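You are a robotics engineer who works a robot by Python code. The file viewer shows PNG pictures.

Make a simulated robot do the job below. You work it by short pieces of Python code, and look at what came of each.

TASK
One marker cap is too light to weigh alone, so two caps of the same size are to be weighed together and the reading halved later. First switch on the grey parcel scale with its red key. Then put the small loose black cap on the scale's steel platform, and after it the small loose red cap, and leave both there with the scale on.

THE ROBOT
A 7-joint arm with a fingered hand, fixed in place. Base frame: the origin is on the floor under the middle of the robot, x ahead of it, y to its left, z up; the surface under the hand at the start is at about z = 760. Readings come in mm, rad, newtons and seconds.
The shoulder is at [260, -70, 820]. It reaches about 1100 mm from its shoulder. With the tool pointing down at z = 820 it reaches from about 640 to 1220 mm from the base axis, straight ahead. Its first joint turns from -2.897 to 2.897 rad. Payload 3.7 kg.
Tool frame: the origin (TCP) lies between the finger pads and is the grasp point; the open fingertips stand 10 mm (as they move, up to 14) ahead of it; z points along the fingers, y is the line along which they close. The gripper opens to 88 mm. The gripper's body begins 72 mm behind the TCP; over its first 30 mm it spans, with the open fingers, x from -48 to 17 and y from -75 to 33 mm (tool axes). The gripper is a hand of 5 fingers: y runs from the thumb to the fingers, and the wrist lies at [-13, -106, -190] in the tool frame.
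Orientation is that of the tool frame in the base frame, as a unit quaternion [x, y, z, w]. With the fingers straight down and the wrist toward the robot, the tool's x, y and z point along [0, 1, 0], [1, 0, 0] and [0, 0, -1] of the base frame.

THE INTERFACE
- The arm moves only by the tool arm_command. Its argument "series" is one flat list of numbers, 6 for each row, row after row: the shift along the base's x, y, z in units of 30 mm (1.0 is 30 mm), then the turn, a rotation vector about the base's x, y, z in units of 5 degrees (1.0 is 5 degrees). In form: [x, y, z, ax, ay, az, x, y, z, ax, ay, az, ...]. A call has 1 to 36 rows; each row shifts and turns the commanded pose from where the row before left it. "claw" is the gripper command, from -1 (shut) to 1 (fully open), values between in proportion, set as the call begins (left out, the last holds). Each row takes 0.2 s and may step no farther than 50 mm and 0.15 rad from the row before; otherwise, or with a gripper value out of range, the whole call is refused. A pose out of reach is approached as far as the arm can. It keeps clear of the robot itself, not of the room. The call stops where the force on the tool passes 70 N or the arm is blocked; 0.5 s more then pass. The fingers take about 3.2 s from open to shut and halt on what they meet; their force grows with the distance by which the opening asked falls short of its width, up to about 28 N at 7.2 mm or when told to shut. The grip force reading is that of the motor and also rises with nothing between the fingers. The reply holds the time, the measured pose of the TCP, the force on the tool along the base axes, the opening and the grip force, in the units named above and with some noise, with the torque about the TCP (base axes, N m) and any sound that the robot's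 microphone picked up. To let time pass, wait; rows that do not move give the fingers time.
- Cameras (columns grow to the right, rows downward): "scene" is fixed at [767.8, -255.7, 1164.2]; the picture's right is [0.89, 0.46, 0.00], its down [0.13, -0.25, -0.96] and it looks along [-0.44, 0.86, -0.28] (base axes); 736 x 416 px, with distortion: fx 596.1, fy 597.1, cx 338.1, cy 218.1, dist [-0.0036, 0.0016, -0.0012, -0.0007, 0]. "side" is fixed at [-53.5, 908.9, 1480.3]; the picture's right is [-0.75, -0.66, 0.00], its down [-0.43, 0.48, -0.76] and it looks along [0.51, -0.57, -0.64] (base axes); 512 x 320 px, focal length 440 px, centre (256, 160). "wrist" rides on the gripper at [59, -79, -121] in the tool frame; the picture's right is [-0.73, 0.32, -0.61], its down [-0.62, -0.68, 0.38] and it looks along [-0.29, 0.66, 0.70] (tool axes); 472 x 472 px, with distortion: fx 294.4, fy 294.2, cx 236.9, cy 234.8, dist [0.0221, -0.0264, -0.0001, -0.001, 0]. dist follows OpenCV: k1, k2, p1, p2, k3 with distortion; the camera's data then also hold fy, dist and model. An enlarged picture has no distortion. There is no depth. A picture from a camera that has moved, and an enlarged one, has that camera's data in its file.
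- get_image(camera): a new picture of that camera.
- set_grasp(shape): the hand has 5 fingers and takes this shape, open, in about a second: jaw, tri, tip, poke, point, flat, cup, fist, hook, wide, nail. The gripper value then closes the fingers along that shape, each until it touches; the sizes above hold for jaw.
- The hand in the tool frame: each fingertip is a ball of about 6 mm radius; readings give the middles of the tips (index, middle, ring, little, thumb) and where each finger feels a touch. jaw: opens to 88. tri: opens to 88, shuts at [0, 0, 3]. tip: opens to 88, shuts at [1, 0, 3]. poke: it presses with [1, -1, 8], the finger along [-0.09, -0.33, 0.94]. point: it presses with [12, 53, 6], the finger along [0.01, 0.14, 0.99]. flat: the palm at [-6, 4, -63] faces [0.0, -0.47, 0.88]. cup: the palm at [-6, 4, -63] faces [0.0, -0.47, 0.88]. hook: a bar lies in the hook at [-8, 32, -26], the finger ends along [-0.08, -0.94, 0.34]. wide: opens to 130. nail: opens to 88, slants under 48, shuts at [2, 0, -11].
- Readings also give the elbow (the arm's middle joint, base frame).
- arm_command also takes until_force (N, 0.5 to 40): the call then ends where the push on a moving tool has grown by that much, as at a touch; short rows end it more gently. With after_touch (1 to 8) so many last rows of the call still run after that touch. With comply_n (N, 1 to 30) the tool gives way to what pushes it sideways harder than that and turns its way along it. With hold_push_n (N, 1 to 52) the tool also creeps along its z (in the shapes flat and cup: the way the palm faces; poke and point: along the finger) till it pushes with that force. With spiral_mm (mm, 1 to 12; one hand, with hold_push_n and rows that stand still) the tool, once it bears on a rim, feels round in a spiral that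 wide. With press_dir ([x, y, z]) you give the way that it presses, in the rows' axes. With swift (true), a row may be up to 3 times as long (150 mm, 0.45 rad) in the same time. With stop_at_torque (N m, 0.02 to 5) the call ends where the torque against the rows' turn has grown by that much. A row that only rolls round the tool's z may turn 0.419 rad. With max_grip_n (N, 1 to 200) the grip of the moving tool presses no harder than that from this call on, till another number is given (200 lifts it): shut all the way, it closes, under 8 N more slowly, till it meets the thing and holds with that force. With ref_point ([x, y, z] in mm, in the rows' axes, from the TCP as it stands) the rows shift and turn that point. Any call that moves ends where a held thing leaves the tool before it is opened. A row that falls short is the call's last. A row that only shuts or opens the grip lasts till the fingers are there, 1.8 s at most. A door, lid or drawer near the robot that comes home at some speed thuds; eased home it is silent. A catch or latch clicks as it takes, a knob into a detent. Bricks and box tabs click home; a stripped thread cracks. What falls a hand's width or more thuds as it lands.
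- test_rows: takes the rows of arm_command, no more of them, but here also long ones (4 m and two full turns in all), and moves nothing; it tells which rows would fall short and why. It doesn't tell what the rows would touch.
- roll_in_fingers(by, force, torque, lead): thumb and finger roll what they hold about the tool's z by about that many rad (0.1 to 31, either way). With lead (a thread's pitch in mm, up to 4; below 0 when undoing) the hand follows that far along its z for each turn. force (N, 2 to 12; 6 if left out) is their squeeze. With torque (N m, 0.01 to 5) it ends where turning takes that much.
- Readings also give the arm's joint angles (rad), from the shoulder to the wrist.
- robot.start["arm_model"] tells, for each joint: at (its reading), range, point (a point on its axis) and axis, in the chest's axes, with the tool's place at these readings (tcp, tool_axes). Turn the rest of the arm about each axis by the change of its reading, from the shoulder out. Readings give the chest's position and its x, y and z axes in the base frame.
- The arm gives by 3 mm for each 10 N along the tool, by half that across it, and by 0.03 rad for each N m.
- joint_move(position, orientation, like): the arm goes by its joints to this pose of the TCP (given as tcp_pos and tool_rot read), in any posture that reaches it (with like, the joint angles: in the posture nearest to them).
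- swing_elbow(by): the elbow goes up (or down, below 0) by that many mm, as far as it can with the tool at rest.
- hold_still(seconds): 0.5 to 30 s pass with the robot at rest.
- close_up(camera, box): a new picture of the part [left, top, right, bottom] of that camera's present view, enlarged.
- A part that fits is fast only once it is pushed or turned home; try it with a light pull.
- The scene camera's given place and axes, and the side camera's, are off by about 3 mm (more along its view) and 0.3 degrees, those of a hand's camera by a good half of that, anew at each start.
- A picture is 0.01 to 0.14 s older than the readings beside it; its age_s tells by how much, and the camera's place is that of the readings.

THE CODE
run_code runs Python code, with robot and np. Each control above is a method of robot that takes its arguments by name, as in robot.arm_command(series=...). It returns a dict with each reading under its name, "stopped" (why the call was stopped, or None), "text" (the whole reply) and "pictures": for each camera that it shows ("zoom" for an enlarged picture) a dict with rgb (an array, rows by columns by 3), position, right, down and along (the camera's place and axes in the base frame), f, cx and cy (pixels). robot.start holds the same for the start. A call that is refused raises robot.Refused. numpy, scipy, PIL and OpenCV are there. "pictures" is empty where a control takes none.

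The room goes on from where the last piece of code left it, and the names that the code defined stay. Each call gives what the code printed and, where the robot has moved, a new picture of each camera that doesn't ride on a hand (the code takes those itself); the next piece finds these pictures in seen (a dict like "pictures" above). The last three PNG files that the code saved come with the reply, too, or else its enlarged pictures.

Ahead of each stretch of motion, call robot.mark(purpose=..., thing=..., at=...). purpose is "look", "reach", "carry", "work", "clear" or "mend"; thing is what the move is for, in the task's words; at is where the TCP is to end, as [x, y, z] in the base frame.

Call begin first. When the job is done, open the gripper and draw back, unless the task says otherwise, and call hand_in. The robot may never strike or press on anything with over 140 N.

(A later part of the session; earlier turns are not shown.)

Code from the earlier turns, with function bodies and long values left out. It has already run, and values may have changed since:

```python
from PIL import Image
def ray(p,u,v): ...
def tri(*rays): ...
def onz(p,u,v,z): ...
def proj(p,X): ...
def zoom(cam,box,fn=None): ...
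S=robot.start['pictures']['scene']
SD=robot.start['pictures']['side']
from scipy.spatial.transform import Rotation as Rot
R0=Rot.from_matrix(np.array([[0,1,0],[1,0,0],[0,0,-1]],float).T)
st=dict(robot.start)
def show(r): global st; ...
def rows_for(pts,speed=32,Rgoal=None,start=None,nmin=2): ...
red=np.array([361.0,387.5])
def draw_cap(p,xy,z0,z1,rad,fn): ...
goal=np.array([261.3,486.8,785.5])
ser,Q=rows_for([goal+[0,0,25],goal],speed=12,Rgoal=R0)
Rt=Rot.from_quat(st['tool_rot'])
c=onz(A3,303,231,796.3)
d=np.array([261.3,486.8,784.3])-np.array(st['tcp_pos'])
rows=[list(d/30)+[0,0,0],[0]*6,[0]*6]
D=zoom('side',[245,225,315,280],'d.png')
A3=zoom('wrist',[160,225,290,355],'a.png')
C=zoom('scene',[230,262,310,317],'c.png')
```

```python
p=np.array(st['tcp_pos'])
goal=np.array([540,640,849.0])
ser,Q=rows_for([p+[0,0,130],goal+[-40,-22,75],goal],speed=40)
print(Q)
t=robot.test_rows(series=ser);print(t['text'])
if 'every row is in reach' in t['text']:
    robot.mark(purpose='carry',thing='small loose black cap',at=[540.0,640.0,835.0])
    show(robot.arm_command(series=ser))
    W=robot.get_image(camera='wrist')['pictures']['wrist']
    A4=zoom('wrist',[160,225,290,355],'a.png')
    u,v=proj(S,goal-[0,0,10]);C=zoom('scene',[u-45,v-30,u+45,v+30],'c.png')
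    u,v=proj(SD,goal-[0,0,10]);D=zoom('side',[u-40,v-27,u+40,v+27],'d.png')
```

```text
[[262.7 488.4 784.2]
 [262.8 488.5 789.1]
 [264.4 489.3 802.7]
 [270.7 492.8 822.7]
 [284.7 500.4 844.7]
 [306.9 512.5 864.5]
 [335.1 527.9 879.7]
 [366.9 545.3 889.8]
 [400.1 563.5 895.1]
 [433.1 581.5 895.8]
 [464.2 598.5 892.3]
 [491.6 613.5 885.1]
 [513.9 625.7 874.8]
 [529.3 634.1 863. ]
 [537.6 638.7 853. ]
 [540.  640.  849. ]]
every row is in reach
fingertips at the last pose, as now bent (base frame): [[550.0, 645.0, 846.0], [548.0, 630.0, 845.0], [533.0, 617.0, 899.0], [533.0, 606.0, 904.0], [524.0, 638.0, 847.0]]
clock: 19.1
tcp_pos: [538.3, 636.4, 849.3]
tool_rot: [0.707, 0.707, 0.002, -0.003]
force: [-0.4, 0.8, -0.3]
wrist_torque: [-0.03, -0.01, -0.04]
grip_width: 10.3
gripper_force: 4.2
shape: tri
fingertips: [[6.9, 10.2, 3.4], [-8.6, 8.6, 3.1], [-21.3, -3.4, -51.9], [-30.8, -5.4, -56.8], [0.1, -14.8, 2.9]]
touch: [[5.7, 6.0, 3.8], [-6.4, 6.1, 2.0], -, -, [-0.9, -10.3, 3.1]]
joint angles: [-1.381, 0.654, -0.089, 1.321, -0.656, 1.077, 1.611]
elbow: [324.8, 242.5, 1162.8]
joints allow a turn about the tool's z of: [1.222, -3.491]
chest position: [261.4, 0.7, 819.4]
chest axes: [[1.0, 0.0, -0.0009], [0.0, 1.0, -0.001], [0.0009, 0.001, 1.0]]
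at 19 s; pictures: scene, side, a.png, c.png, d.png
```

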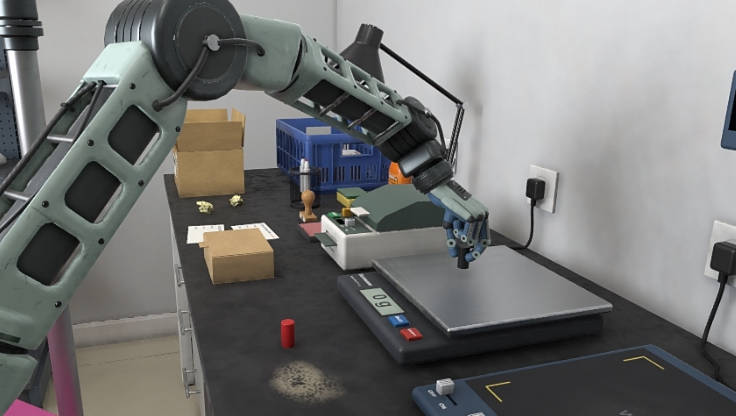

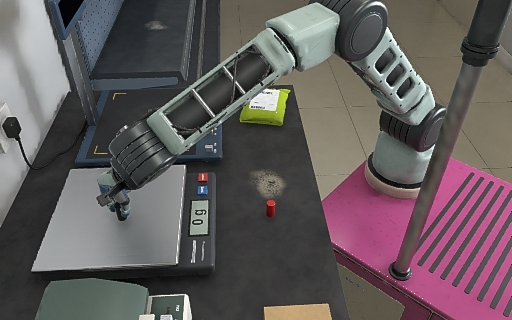

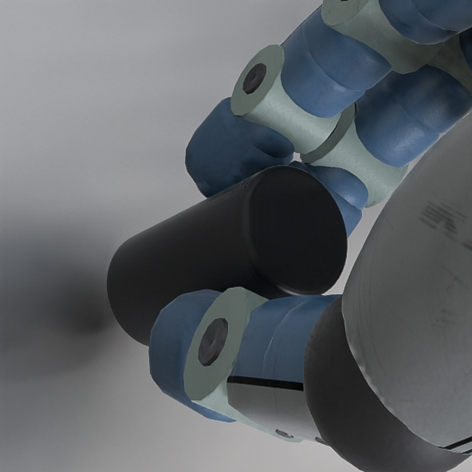

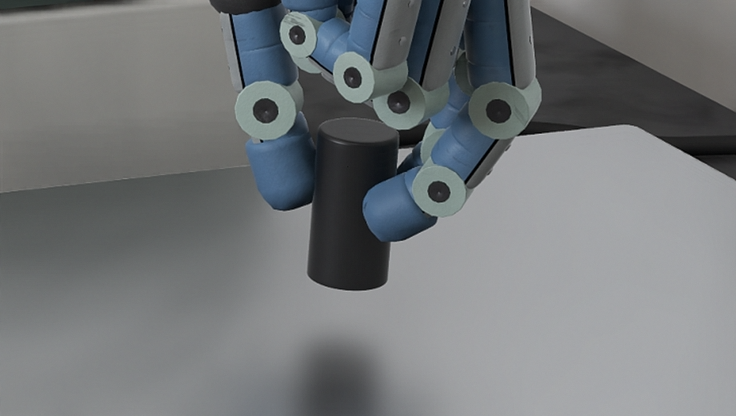

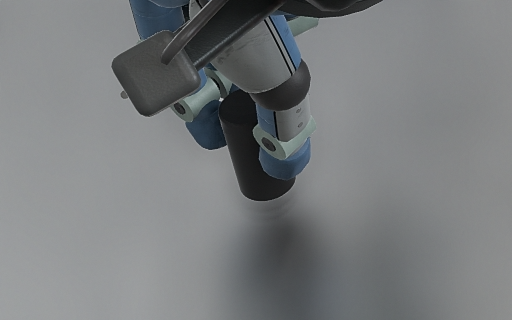

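```python
dz=[-5,-4,-2,-1,-1,-1,-1,-1,-1,-1,-1]
rows=[[0,0,d/30,0,0,0] for d in dz]
show(robot.arm_command(series=[float(x) for x in np.ravel(rows)],until_force=1.8))
print(st['stopped'])
A4=zoom('wrist',[160,225,290,355],'a.png')
u,v=proj(S,goal-[0,0,10]);C=zoom('scene',[u-45,v-30,u+45,v+30],'c.png')
D=zoom('side',[90,170,220,250],'d.png')
```

```text
clock: 21.0
tcp_pos: [539.5, 638.3, 838.9]
tool_rot: [0.707, 0.707, 0.002, -0.003]
force: [-0.3, 0.7, -0.1]
wrist_torque: [0.02, -0.01, 0.0]
grip_width: 11.9
gripper_force: 4.6
shape: tri
fingertips: [[6.6, 9.8, 2.4], [-8.6, 8.6, 3.1], [-21.1, -4.7, -52.4], [-30.9, -4.5, -58.1], [0.1, -14.8, 2.9]]
touch: [[5.5, 6.1, 2.6], [-5.9, 5.2, 3.4], -, -, [0.0, -10.3, 3.3]]
joint angles: [-1.382, 0.665, -0.091, 1.332, -0.66, 1.059, 1.625]
elbow: [324.8, 245.7, 1159.7]
joints allow a turn about the tool's z of: [1.222, -3.491]
chest position: [261.4, 0.7, 819.4]
chest axes: [[1.0, 0.0, -0.0009], [0.0, 1.0, -0.001], [0.0009, 0.001, 1.0]]
stopped in row 7: the force on the tool changed by as much as was asked; the commanded pose now lies on the row's line, as far along as the tool got
stopped in row 7: the force on the tool changed by as much as was asked; the commanded pose now lies on the row's line, as far along as the tool got
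at 21 s; pictures: scene, side, a.png, c.png, d.png
```

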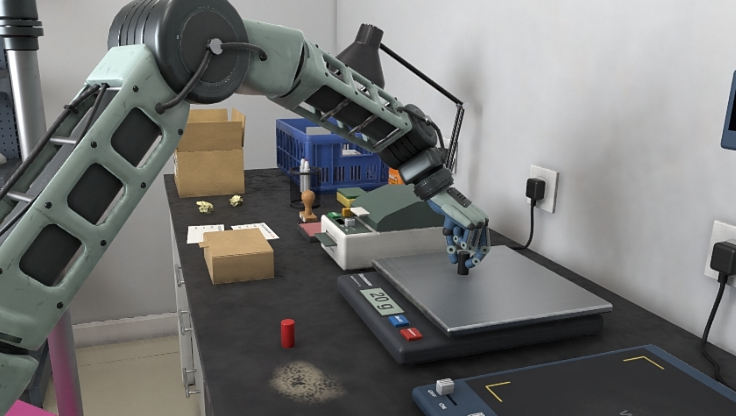

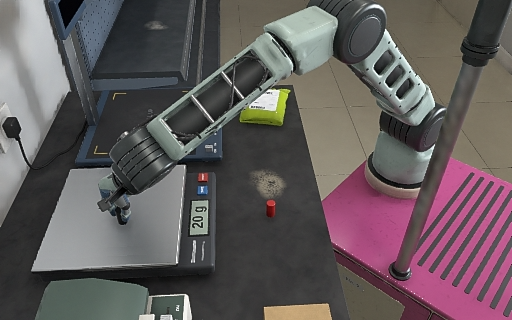

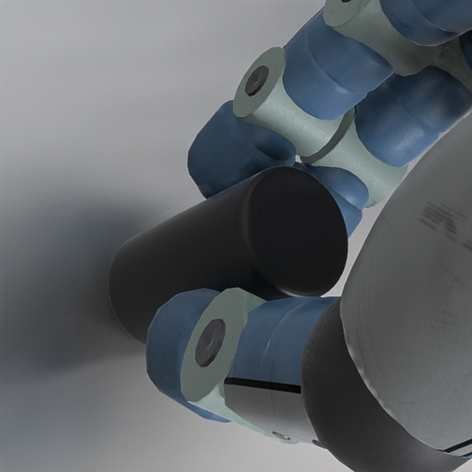

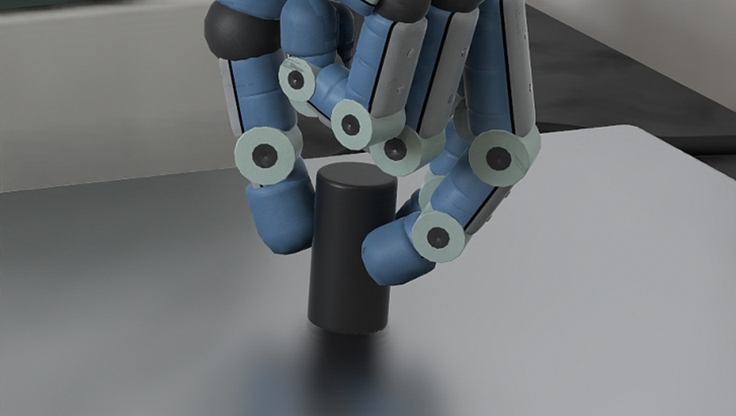

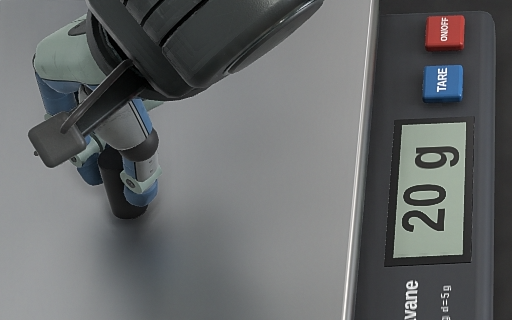

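```python
p=np.array(st['tcp_pos'])
robot.mark(purpose='clear',thing='small loose black cap',at=[float(p[0]),float(p[1]),float(p[2]+40)])
show(robot.arm_command(series=[0.0]*6,claw=-0.05))
A4=zoom('wrist',[160,225,290,355],'a.png')
u,v=proj(S,goal-[0,0,10]);C=zoom('scene',[u-45,v-30,u+45,v+30],'c.png')
D=zoom('side',[90,170,220,250],'d.png')
```

```text
clock: 22.7
tcp_pos: [539.5, 638.3, 839.0]
tool_rot: [0.707, 0.707, 0.002, -0.003]
force: [0.3, 0.1, 0.5]
mean force: [0.14, 0.08, -0.03]
wrist_torque: [-0.03, 0.0, 0.01]
grip_width: 41.4
gripper_force: 0.0
shape: tri
fingertips: [[7.3, 27.6, 3.9], [-7.4, 26.9, 3.5], [-21.4, -4.9, -47.2], [-30.8, -7.4, -52.8], [-0.6, -28.7, 2.8]]
joint angles: [-1.382, 0.665, -0.091, 1.332, -0.66, 1.059, 1.625]
elbow: [324.8, 245.7, 1159.7]
joints allow a turn about the tool's z of: [1.222, -3.491]
chest position: [261.4, 0.7, 819.4]
chest axes: [[1.0, 0.0, -0.0009], [0.0, 1.0, -0.001], [0.0009, 0.001, 1.0]]
at 23 s; pictures: scene, side, a.png, c.png, d.png
```

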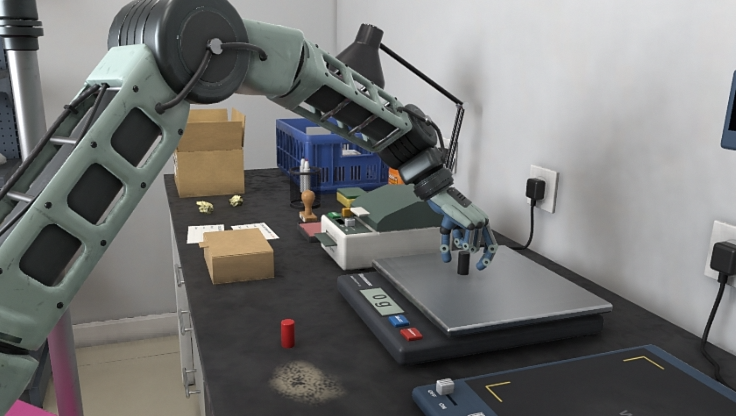

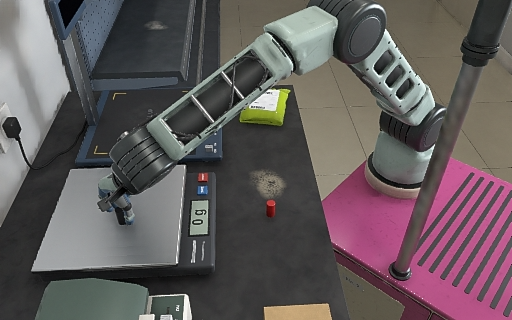

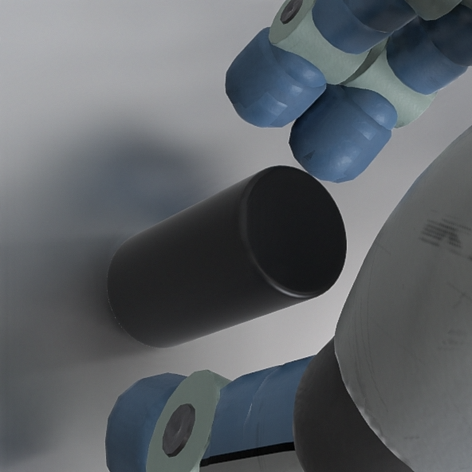

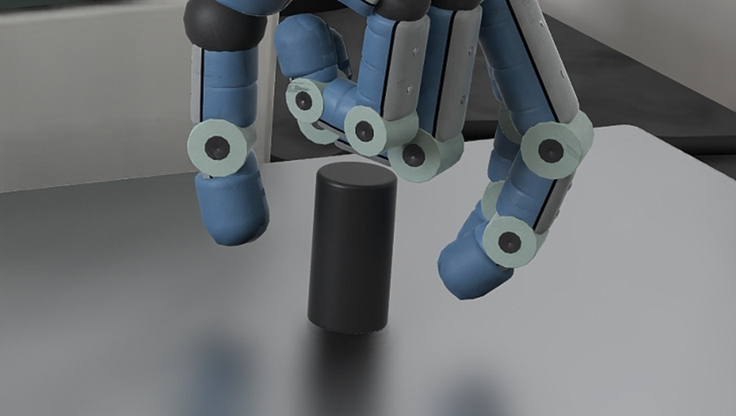

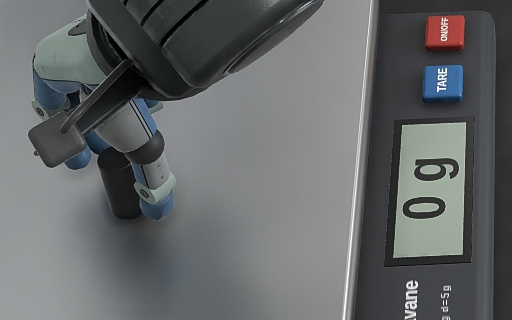

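```python
p=np.array(st['tcp_pos'])
goal=np.array([360.6,387.5,820.0])
ser,Q=rows_for([p+[0,0,60],p+[0,0,85],goal+[20,28,95],goal+[0,0,55],goal],speed=42,Rgoal=R0)
print(Q)
t=robot.test_rows(series=ser);print(t['text'])
if 'every row is in reach' in t['text']:
    robot.mark(purpose='reach',thing='small loose red cap',at=[360.6,387.5,785.0])
    show(robot.arm_command(series=ser))
    W=robot.get_image(camera='wrist')['pictures']['wrist'];Image.fromarray(W['rgb']).save('w.png')
    u,v=proj(W,np.r_[red,780]);A4=zoom('wrist',[u-50,v-50,u+50,v+50])
    draw_cap(A4,red,760,796,9,'b.png')
    u,v=proj(S,goal-[0,0,25]);C=zoom('scene',[u-55,v-35,u+55,v+35],'c.png')
```

```text
[[539.5 638.3 839. ]
 [539.5 638.3 844.6]
 [538.8 637.4 860.2]
 [532.7 628.7 881.4]
 [517.1 606.9 895.9]
 [496.7 578.3 902.7]
 [474.  546.5 904.7]
 [450.3 513.2 903. ]
 [426.7 480.2 898. ]
 [404.5 449.  889.7]
 [385.  421.6 877.6]
 [370.1 400.8 860.8]
 [362.4 390.  840.9]
 [360.7 387.6 825.6]
 [360.6 387.5 820. ]]
every row is in reach
fingertips at the last pose, as now bent (base frame): [[387.0, 394.0, 815.0], [386.0, 379.0, 816.0], [354.0, 366.0, 866.0], [353.0, 356.0, 872.0], [332.0, 387.0, 816.0]]
clock: 26.0
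tcp_pos: [361.6, 386.1, 820.6]
tool_rot: [0.707, 0.707, -0.001, 0.0]
force: [-1.0, 0.5, -0.4]
wrist_torque: [0.03, 0.0, -0.03]
grip_width: 41.2
gripper_force: 0.0
shape: tri
fingertips: [[7.3, 27.6, 3.9], [-7.4, 26.9, 3.5], [-20.9, -6.2, -46.0], [-31.3, -7.3, -51.5], [-0.6, -28.7, 2.8]]
joint angles: [-1.604, 0.171, -0.021, 2.183, -0.806, 0.977, 2.115]
elbow: [258.2, 51.5, 1271.7]
joints allow a turn about the tool's z of: [1.92, -1.047]
chest position: [261.3, 0.2, 819.5]
chest axes: [[1.0, -0.0001, -0.0007], [0.0001, 1.0, -0.0004], [0.0007, 0.0004, 1.0]]
at 26 s; pictures: scene, side, w.png, b.png, c.png
```

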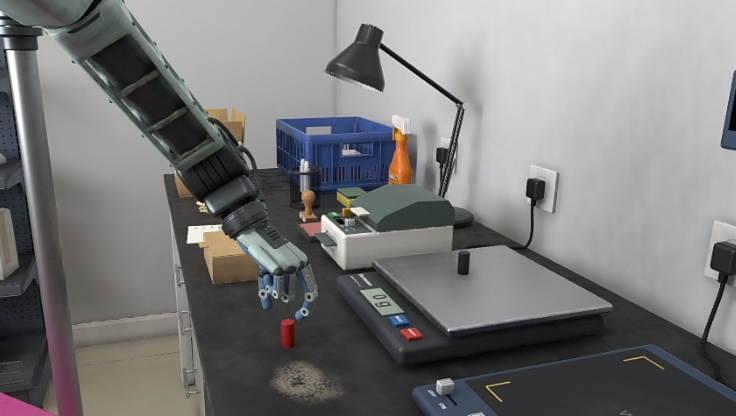

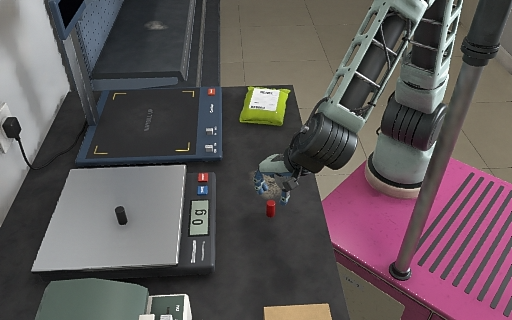

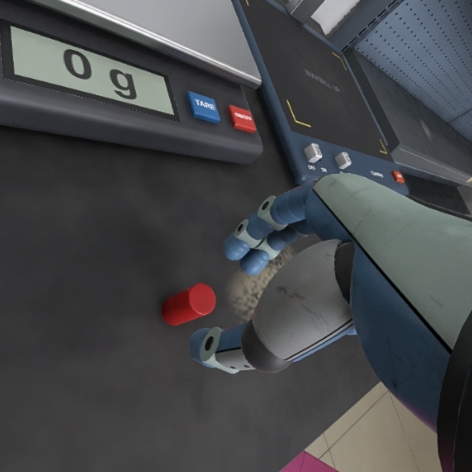

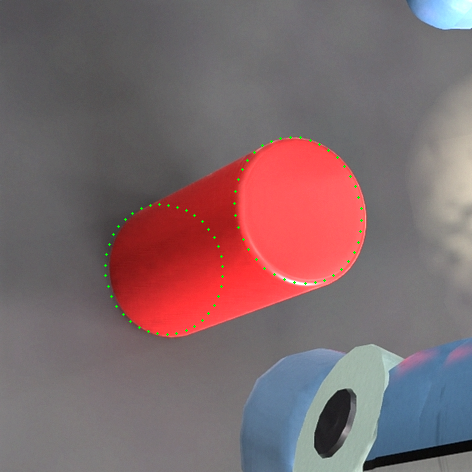

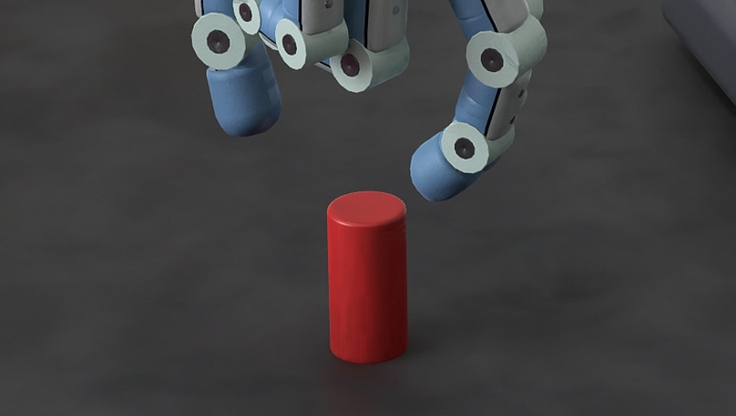

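```python
goal=np.array([361.9,386.9,785.0])
ser,Q=rows_for([goal],speed=14)
show(robot.arm_command(series=ser))
err=np.array(st['tcp_pos'])-[361.8,387.3,784.5];print(err)
if np.abs(err).max()<1.6:
    show(robot.arm_command(series=[0.0]*18,claw=-1,max_grip_n=6))
A3=zoom('wrist',[160,225,290,355],'a.png')
u,v=proj(S,goal);C=zoom('scene',[u-55,v-35,u+55,v+35],'c.png')
```

```text
clock: 27.2
tcp_pos: [359.4, 387.7, 782.9]
tool_rot: [0.707, 0.707, -0.001, 0.0]
force: [0.2, -0.1, 0.5]
wrist_torque: [-0.02, 0.01, -0.02]
grip_width: 41.2
gripper_force: 0.0
shape: tri
fingertips: [[7.3, 27.6, 3.9], [-7.4, 26.9, 3.5], [-20.9, -6.2, -46.0], [-31.3, -7.3, -51.5], [-0.6, -28.7, 2.8]]
joint angles: [-1.606, 0.23, -0.023, 2.213, -0.853, 0.915, 2.196]
elbow: [255.5, 76.4, 1265.7]
joints allow a turn about the tool's z of: [1.92, -4.363]
chest position: [261.3, 0.3, 819.5]
chest axes: [[1.0, 0.0, -0.0007], [0.0, 1.0, -0.0005], [0.0007, 0.0005, 1.0]]
[-2.4  0.4 -1.6]
at 27 s; pictures: scene, side, a.png, c.png
```

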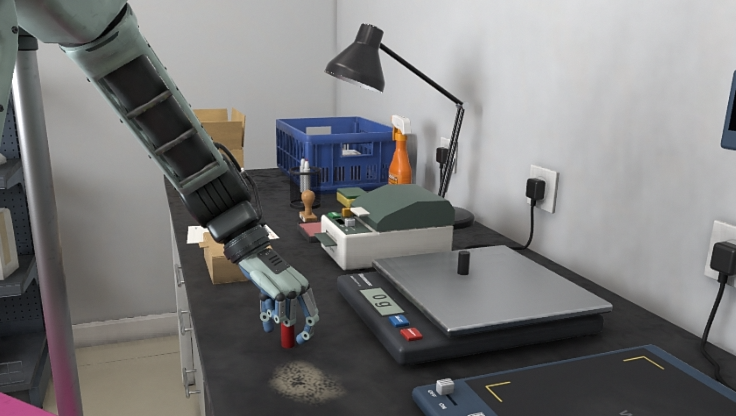

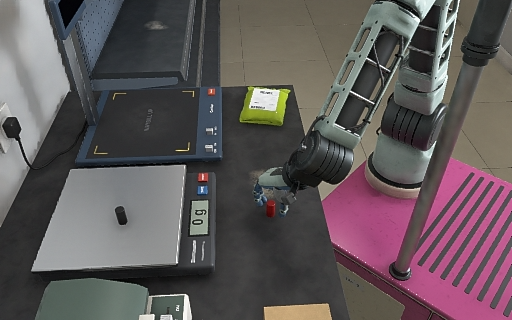

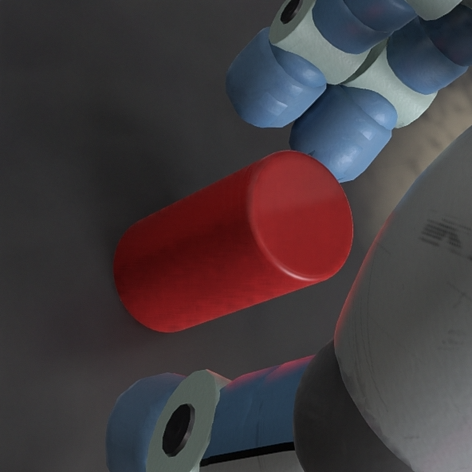

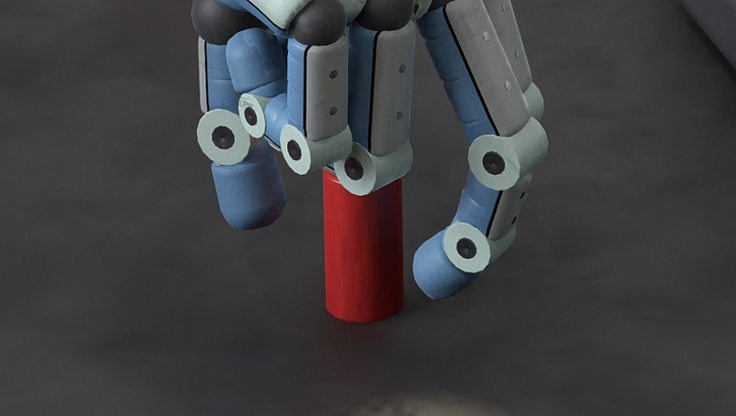

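```python
rows=[[2.4/30,0,1.0/30,0,0,0]]+[[0]*6]*5
show(robot.arm_command(series=[float(x) for x in np.ravel(rows)],claw=-1,max_grip_n=6))
A3=zoom('wrist',[160,225,290,355],'a.png')
u,v=proj(S,goal);C=zoom('scene',[u-55,v-35,u+55,v+35],'c.png')
```

```text
clock: 28.9
tcp_pos: [361.0, 388.2, 785.4]
tool_rot: [0.706, 0.708, -0.001, 0.0]
force: [-0.6, 0.3, 0.6]
mean force: [-0.25, 0.0, 0.1]
wrist_torque: [0.0, -0.02, -0.02]
grip_width: 9.0
gripper_force: 4.3
shape: tri
fingertips: [[8.3, 10.2, 3.6], [-7.4, 10.4, 3.0], [-20.9, -5.1, -48.5], [-29.6, -6.8, -52.4], [-0.9, -14.1, 2.8]]
touch: [[5.7, 6.6, 3.8], [-5.4, 7.1, 2.8], -, -, [-0.8, -8.9, 3.2]]
joint angles: [-1.6, 0.229, -0.023, 2.211, -0.852, 0.915, 2.189]
elbow: [256.6, 75.1, 1265.3]
joints allow a turn about the tool's z of: [1.92, -4.363]
chest position: [261.3, 0.3, 819.5]
chest axes: [[1.0, 0.0, -0.0007], [0.0, 1.0, -0.0005], [0.0007, 0.0005, 1.0]]
at 29 s; pictures: scene, side, a.png, c.png
```

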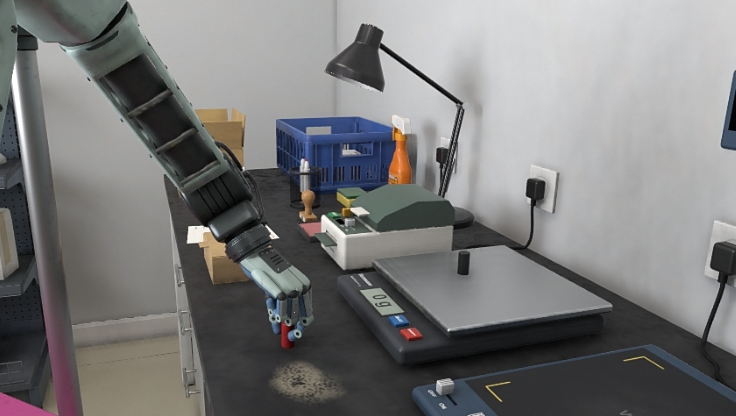

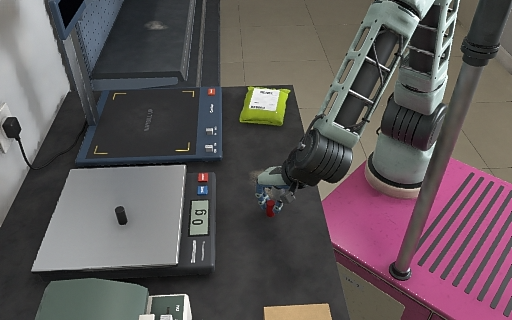

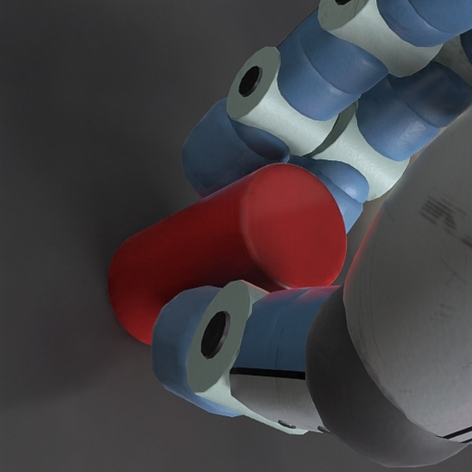

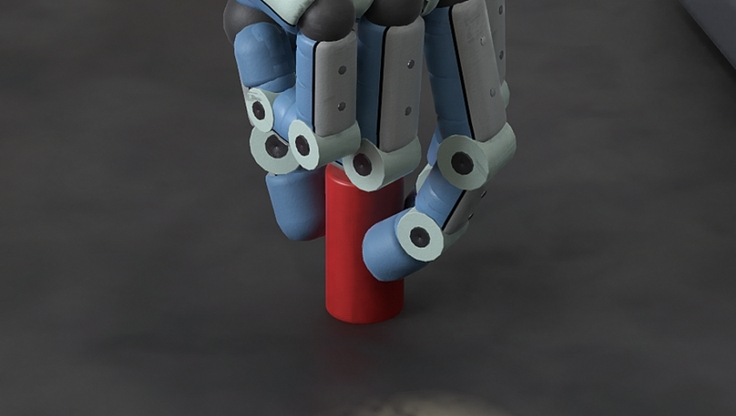

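```python
p=np.array(st['tcp_pos'])
goal=np.array([580,588,851.0])
ser,Q=rows_for([p+[0,0,135],goal+[-32,-30,75],goal],speed=40)
print(Q)
t=robot.test_rows(series=ser);print(t['text'])
if 'every row is in reach' in t['text']:
    robot.mark(purpose='carry',thing='small loose red cap',at=[580.0,588.0,840.0])
    show(robot.arm_command(series=ser))
    if st['stopped'] is None and st['gripper_force']>2:
        dz=[-4,-3,-1.5,-1,-1,-1,-1,-1,-1,-1,-1]
        rows=[[0,0,d/30,0,0,0] for d in dz]
        show(robot.arm_command(series=[float(x) for x in np.ravel(rows)],until_force=1.8))
    A4=zoom('wrist',[160,225,290,355],'a.png')
    u,v=proj(S,goal-[0,0,10]);C=zoom('scene',[u-55,v-35,u+55,v+35],'c.png')
    D=zoom('side',[90,160,220,245],'d.png')
```

```text
[[361.  388.2 785.4]
 [361.1 388.3 790.8]
 [362.5 389.6 805.7]
 [368.1 394.6 827.4]
 [380.8 406.2 851.4]
 [400.9 424.4 872.2]
 [426.3 447.6 887.3]
 [454.5 473.2 896.2]
 [483.4 499.5 899.2]
 [511.1 524.8 897. ]
 [536.  547.5 890. ]
 [556.2 566.  879.2]
 [570.3 579.  866.5]
 [577.8 586.  855.5]
 [580.  588.  851. ]]
every row is in reach
fingertips at the last pose, as now bent (base frame): [[592.0, 596.0, 846.0], [593.0, 580.0, 847.0], [575.0, 567.0, 898.0], [574.0, 558.0, 903.0], [568.0, 587.0, 847.0]]
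clock: 32.1
tcp_pos: [580.1, 587.9, 849.4]
tool_rot: [0.708, 0.706, 0.0, 0.0]
force: [-0.2, 0.3, 0.6]
wrist_torque: [-0.02, -0.04, 0.01]
grip_width: 9.4
gripper_force: 5.6
shape: tri
fingertips: [[7.0, 10.8, 3.6], [-9.0, 10.2, 2.9], [-20.9, -5.4, -53.5], [-31.9, -5.0, -57.9], [0.3, -14.1, 3.2]]
touch: [[6.3, 7.6, 4.2], [-4.6, 6.9, 3.8], -, -, [0.4, -9.1, 3.0]]
joint angles: [-1.326, 0.581, -0.115, 1.452, -0.668, 0.99, 1.581]
elbow: [336.1, 211.9, 1186.0]
joints allow a turn about the tool's z of: [1.396, -3.665]
chest position: [261.4, 0.6, 819.4]
chest axes: [[1.0, 0.0, -0.0009], [0.0, 1.0, -0.0009], [0.0009, 0.0009, 1.0]]
clock: 34.3
tcp_pos: [582.7, 587.6, 839.5]
tool_rot: [0.708, 0.706, 0.0, 0.0]
force: [0.1, -0.5, 1.8]
wrist_torque: [0.02, 0.0, -0.01]
grip_width: 8.9
gripper_force: 5.1
shape: tri
fingertips: [[8.7, 9.7, 3.7], [-6.7, 9.5, 2.6], [-20.5, -3.4, -52.9], [-30.8, -5.3, -59.1], [0.3, -14.1, 3.2]]
touch: [[6.2, 7.1, 4.3], [-4.3, 6.5, 2.7], -, -, [-0.4, -9.3, 2.8]]
joint angles: [-1.328, 0.59, -0.119, 1.466, -0.675, 0.97, 1.595]
elbow: [335.3, 213.5, 1184.6]
joints allow a turn about the tool's z of: [1.571, -3.665]
chest position: [261.4, 0.6, 819.4]
chest axes: [[1.0, 0.0, -0.0009], [0.0, 1.0, -0.0008], [0.0009, 0.0008, 1.0]]
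stopped in row 8: the force on the tool changed by as much as was asked; the commanded pose now lies on the row's line, as far along as the tool got
at 34 s; pictures: scene, side, a.png, c.png, d.png
```

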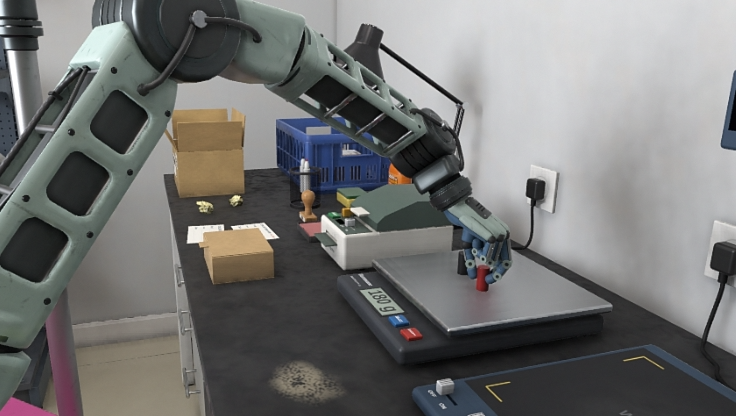

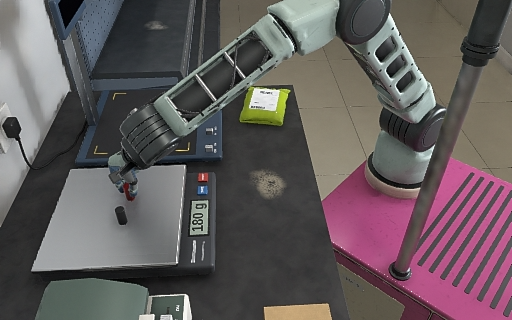

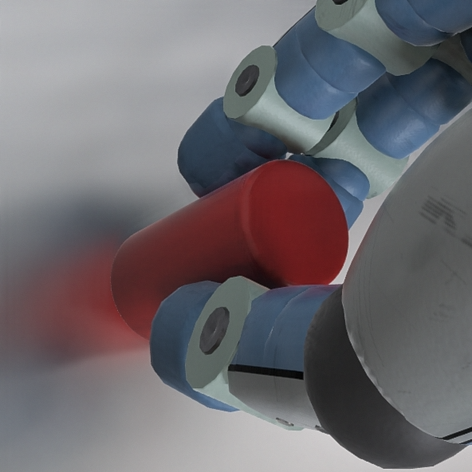

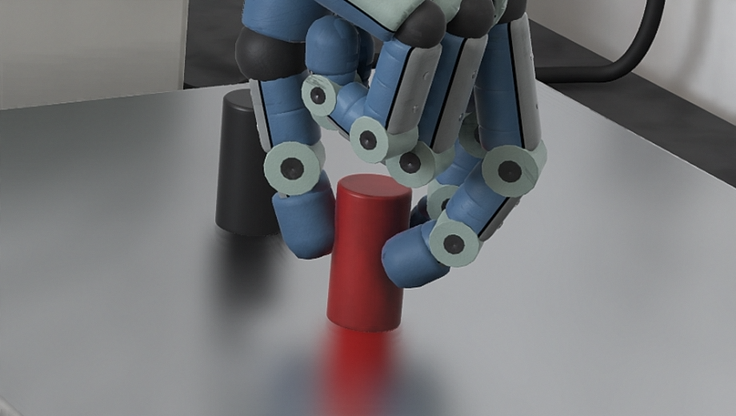

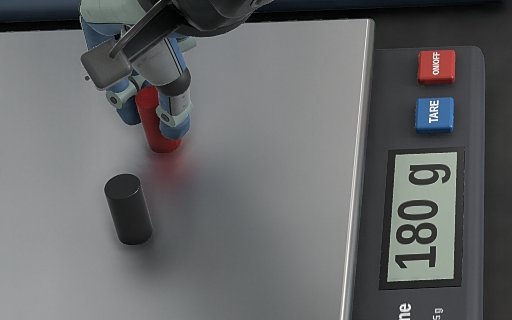

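```python
p=np.array(st['tcp_pos'])
goal=np.array([490,480,990.0])
robot.mark(purpose='clear',thing='small loose red cap',at=[float(x) for x in goal])
show(robot.arm_command(series=[0.0]*6,claw=-0.05))
if st['grip_width']>35 and 'touch:' not in st['text']:
    ser,Q=rows_for([p+[0,0,70],p+[0,0,135],goal],speed=40)
    print(Q)
    show(robot.arm_command(series=ser,claw=1))
C=zoom('scene',[340,225,560,360],'c.png')
D=zoom('side',[60,155,230,275],'d.png')
W=robot.get_image(camera='wrist')['pictures']['wrist'];Image.fromarray(W['rgb']).save('w.png')
```

```text
clock: 36.0
tcp_pos: [582.5, 588.1, 839.2]
tool_rot: [0.708, 0.706, 0.0, 0.0]
force: [0.1, 0.6, 0.0]
mean force: [0.2, -0.07, 0.38]
wrist_torque: [0.03, -0.04, -0.01]
grip_width: 41.3
gripper_force: 0.2
shape: tri
fingertips: [[7.1, 27.3, 3.7], [-6.5, 25.9, 2.8], [-22.0, -5.1, -46.7], [-30.3, -7.6, -52.7], [0.2, -28.0, 2.6]]
joint angles: [-1.328, 0.592, -0.119, 1.464, -0.675, 0.97, 1.595]
elbow: [335.3, 214.9, 1184.1]
joints allow a turn about the tool's z of: [1.571, -3.665]
chest position: [261.4, 0.7, 819.4]
chest axes: [[1.0, 0.0, -0.0009], [0.0, 1.0, -0.0009], [0.0009, 0.0009, 1.0]]
[[582.5 588.1 839.2]
 [582.5 588.  847.4]
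 [582.3 587.6 869.4]
 [580.  584.7 901. ]
 [570.8 573.9 935.7]
 [552.1 552.1 962.7]
 [529.7 526.  978. ]
 [509.5 502.6 985.6]
 [495.3 486.2 989. ]
 [490.  480.  990. ]]
clock: 38.2
tcp_pos: [490.6, 479.6, 989.2]
tool_rot: [0.708, 0.706, 0.001, 0.0]
force: [-0.7, -0.1, 0.4]
wrist_torque: [0.03, -0.01, -0.02]
grip_width: 80.1
gripper_force: 0.0
shape: tri
fingertips: [[6.7, 48.6, 1.6], [-7.0, 50.1, 2.9], [-21.3, -6.3, -46.3], [-30.2, -7.1, -51.6], [1.6, -49.9, 0.8]]
joint angles: [-1.41, 0.223, -0.077, 1.656, -0.67, 1.183, 1.574]
elbow: [286.0, 71.5, 1266.7]
joints allow a turn about the tool's z of: [1.571, -3.84]
chest position: [261.4, 0.4, 819.5]
chest axes: [[1.0, 0.0, -0.0008], [0.0, 1.0, -0.0005], [0.0008, 0.0005, 1.0]]
at 39 s; pictures: scene, side, c.png, d.png, w.png
```

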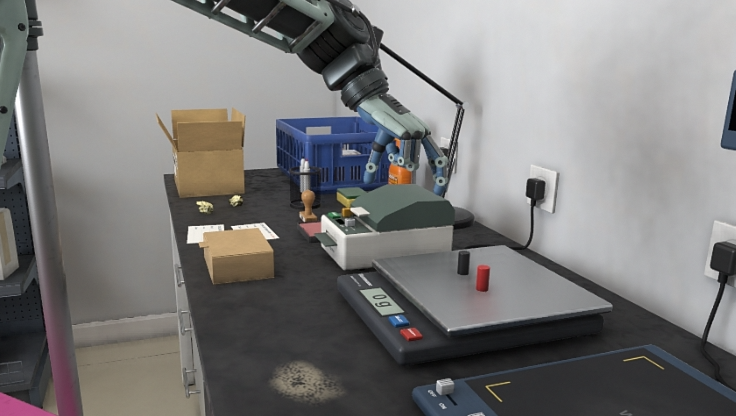

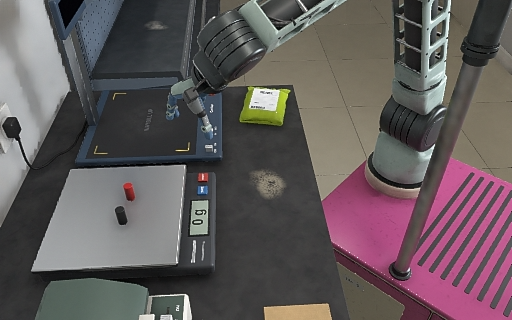

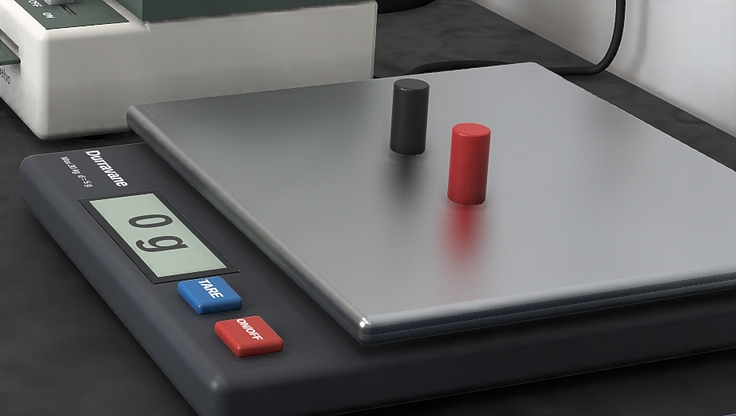

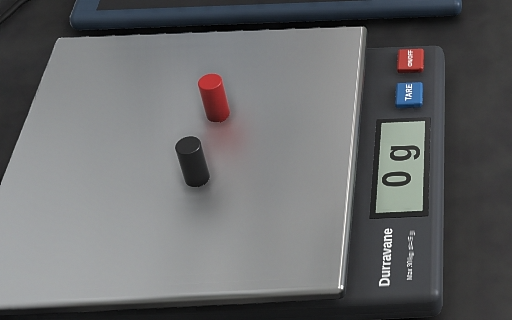

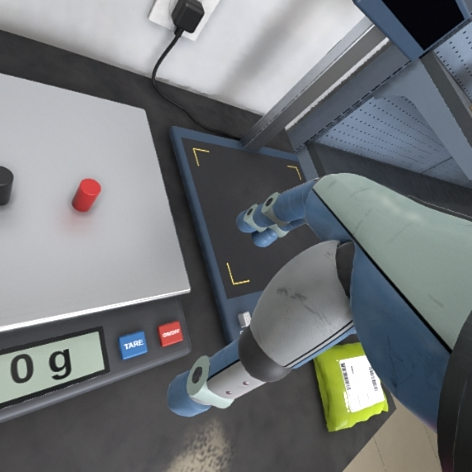

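Request:
hand_in()

```text
Handed in.
```

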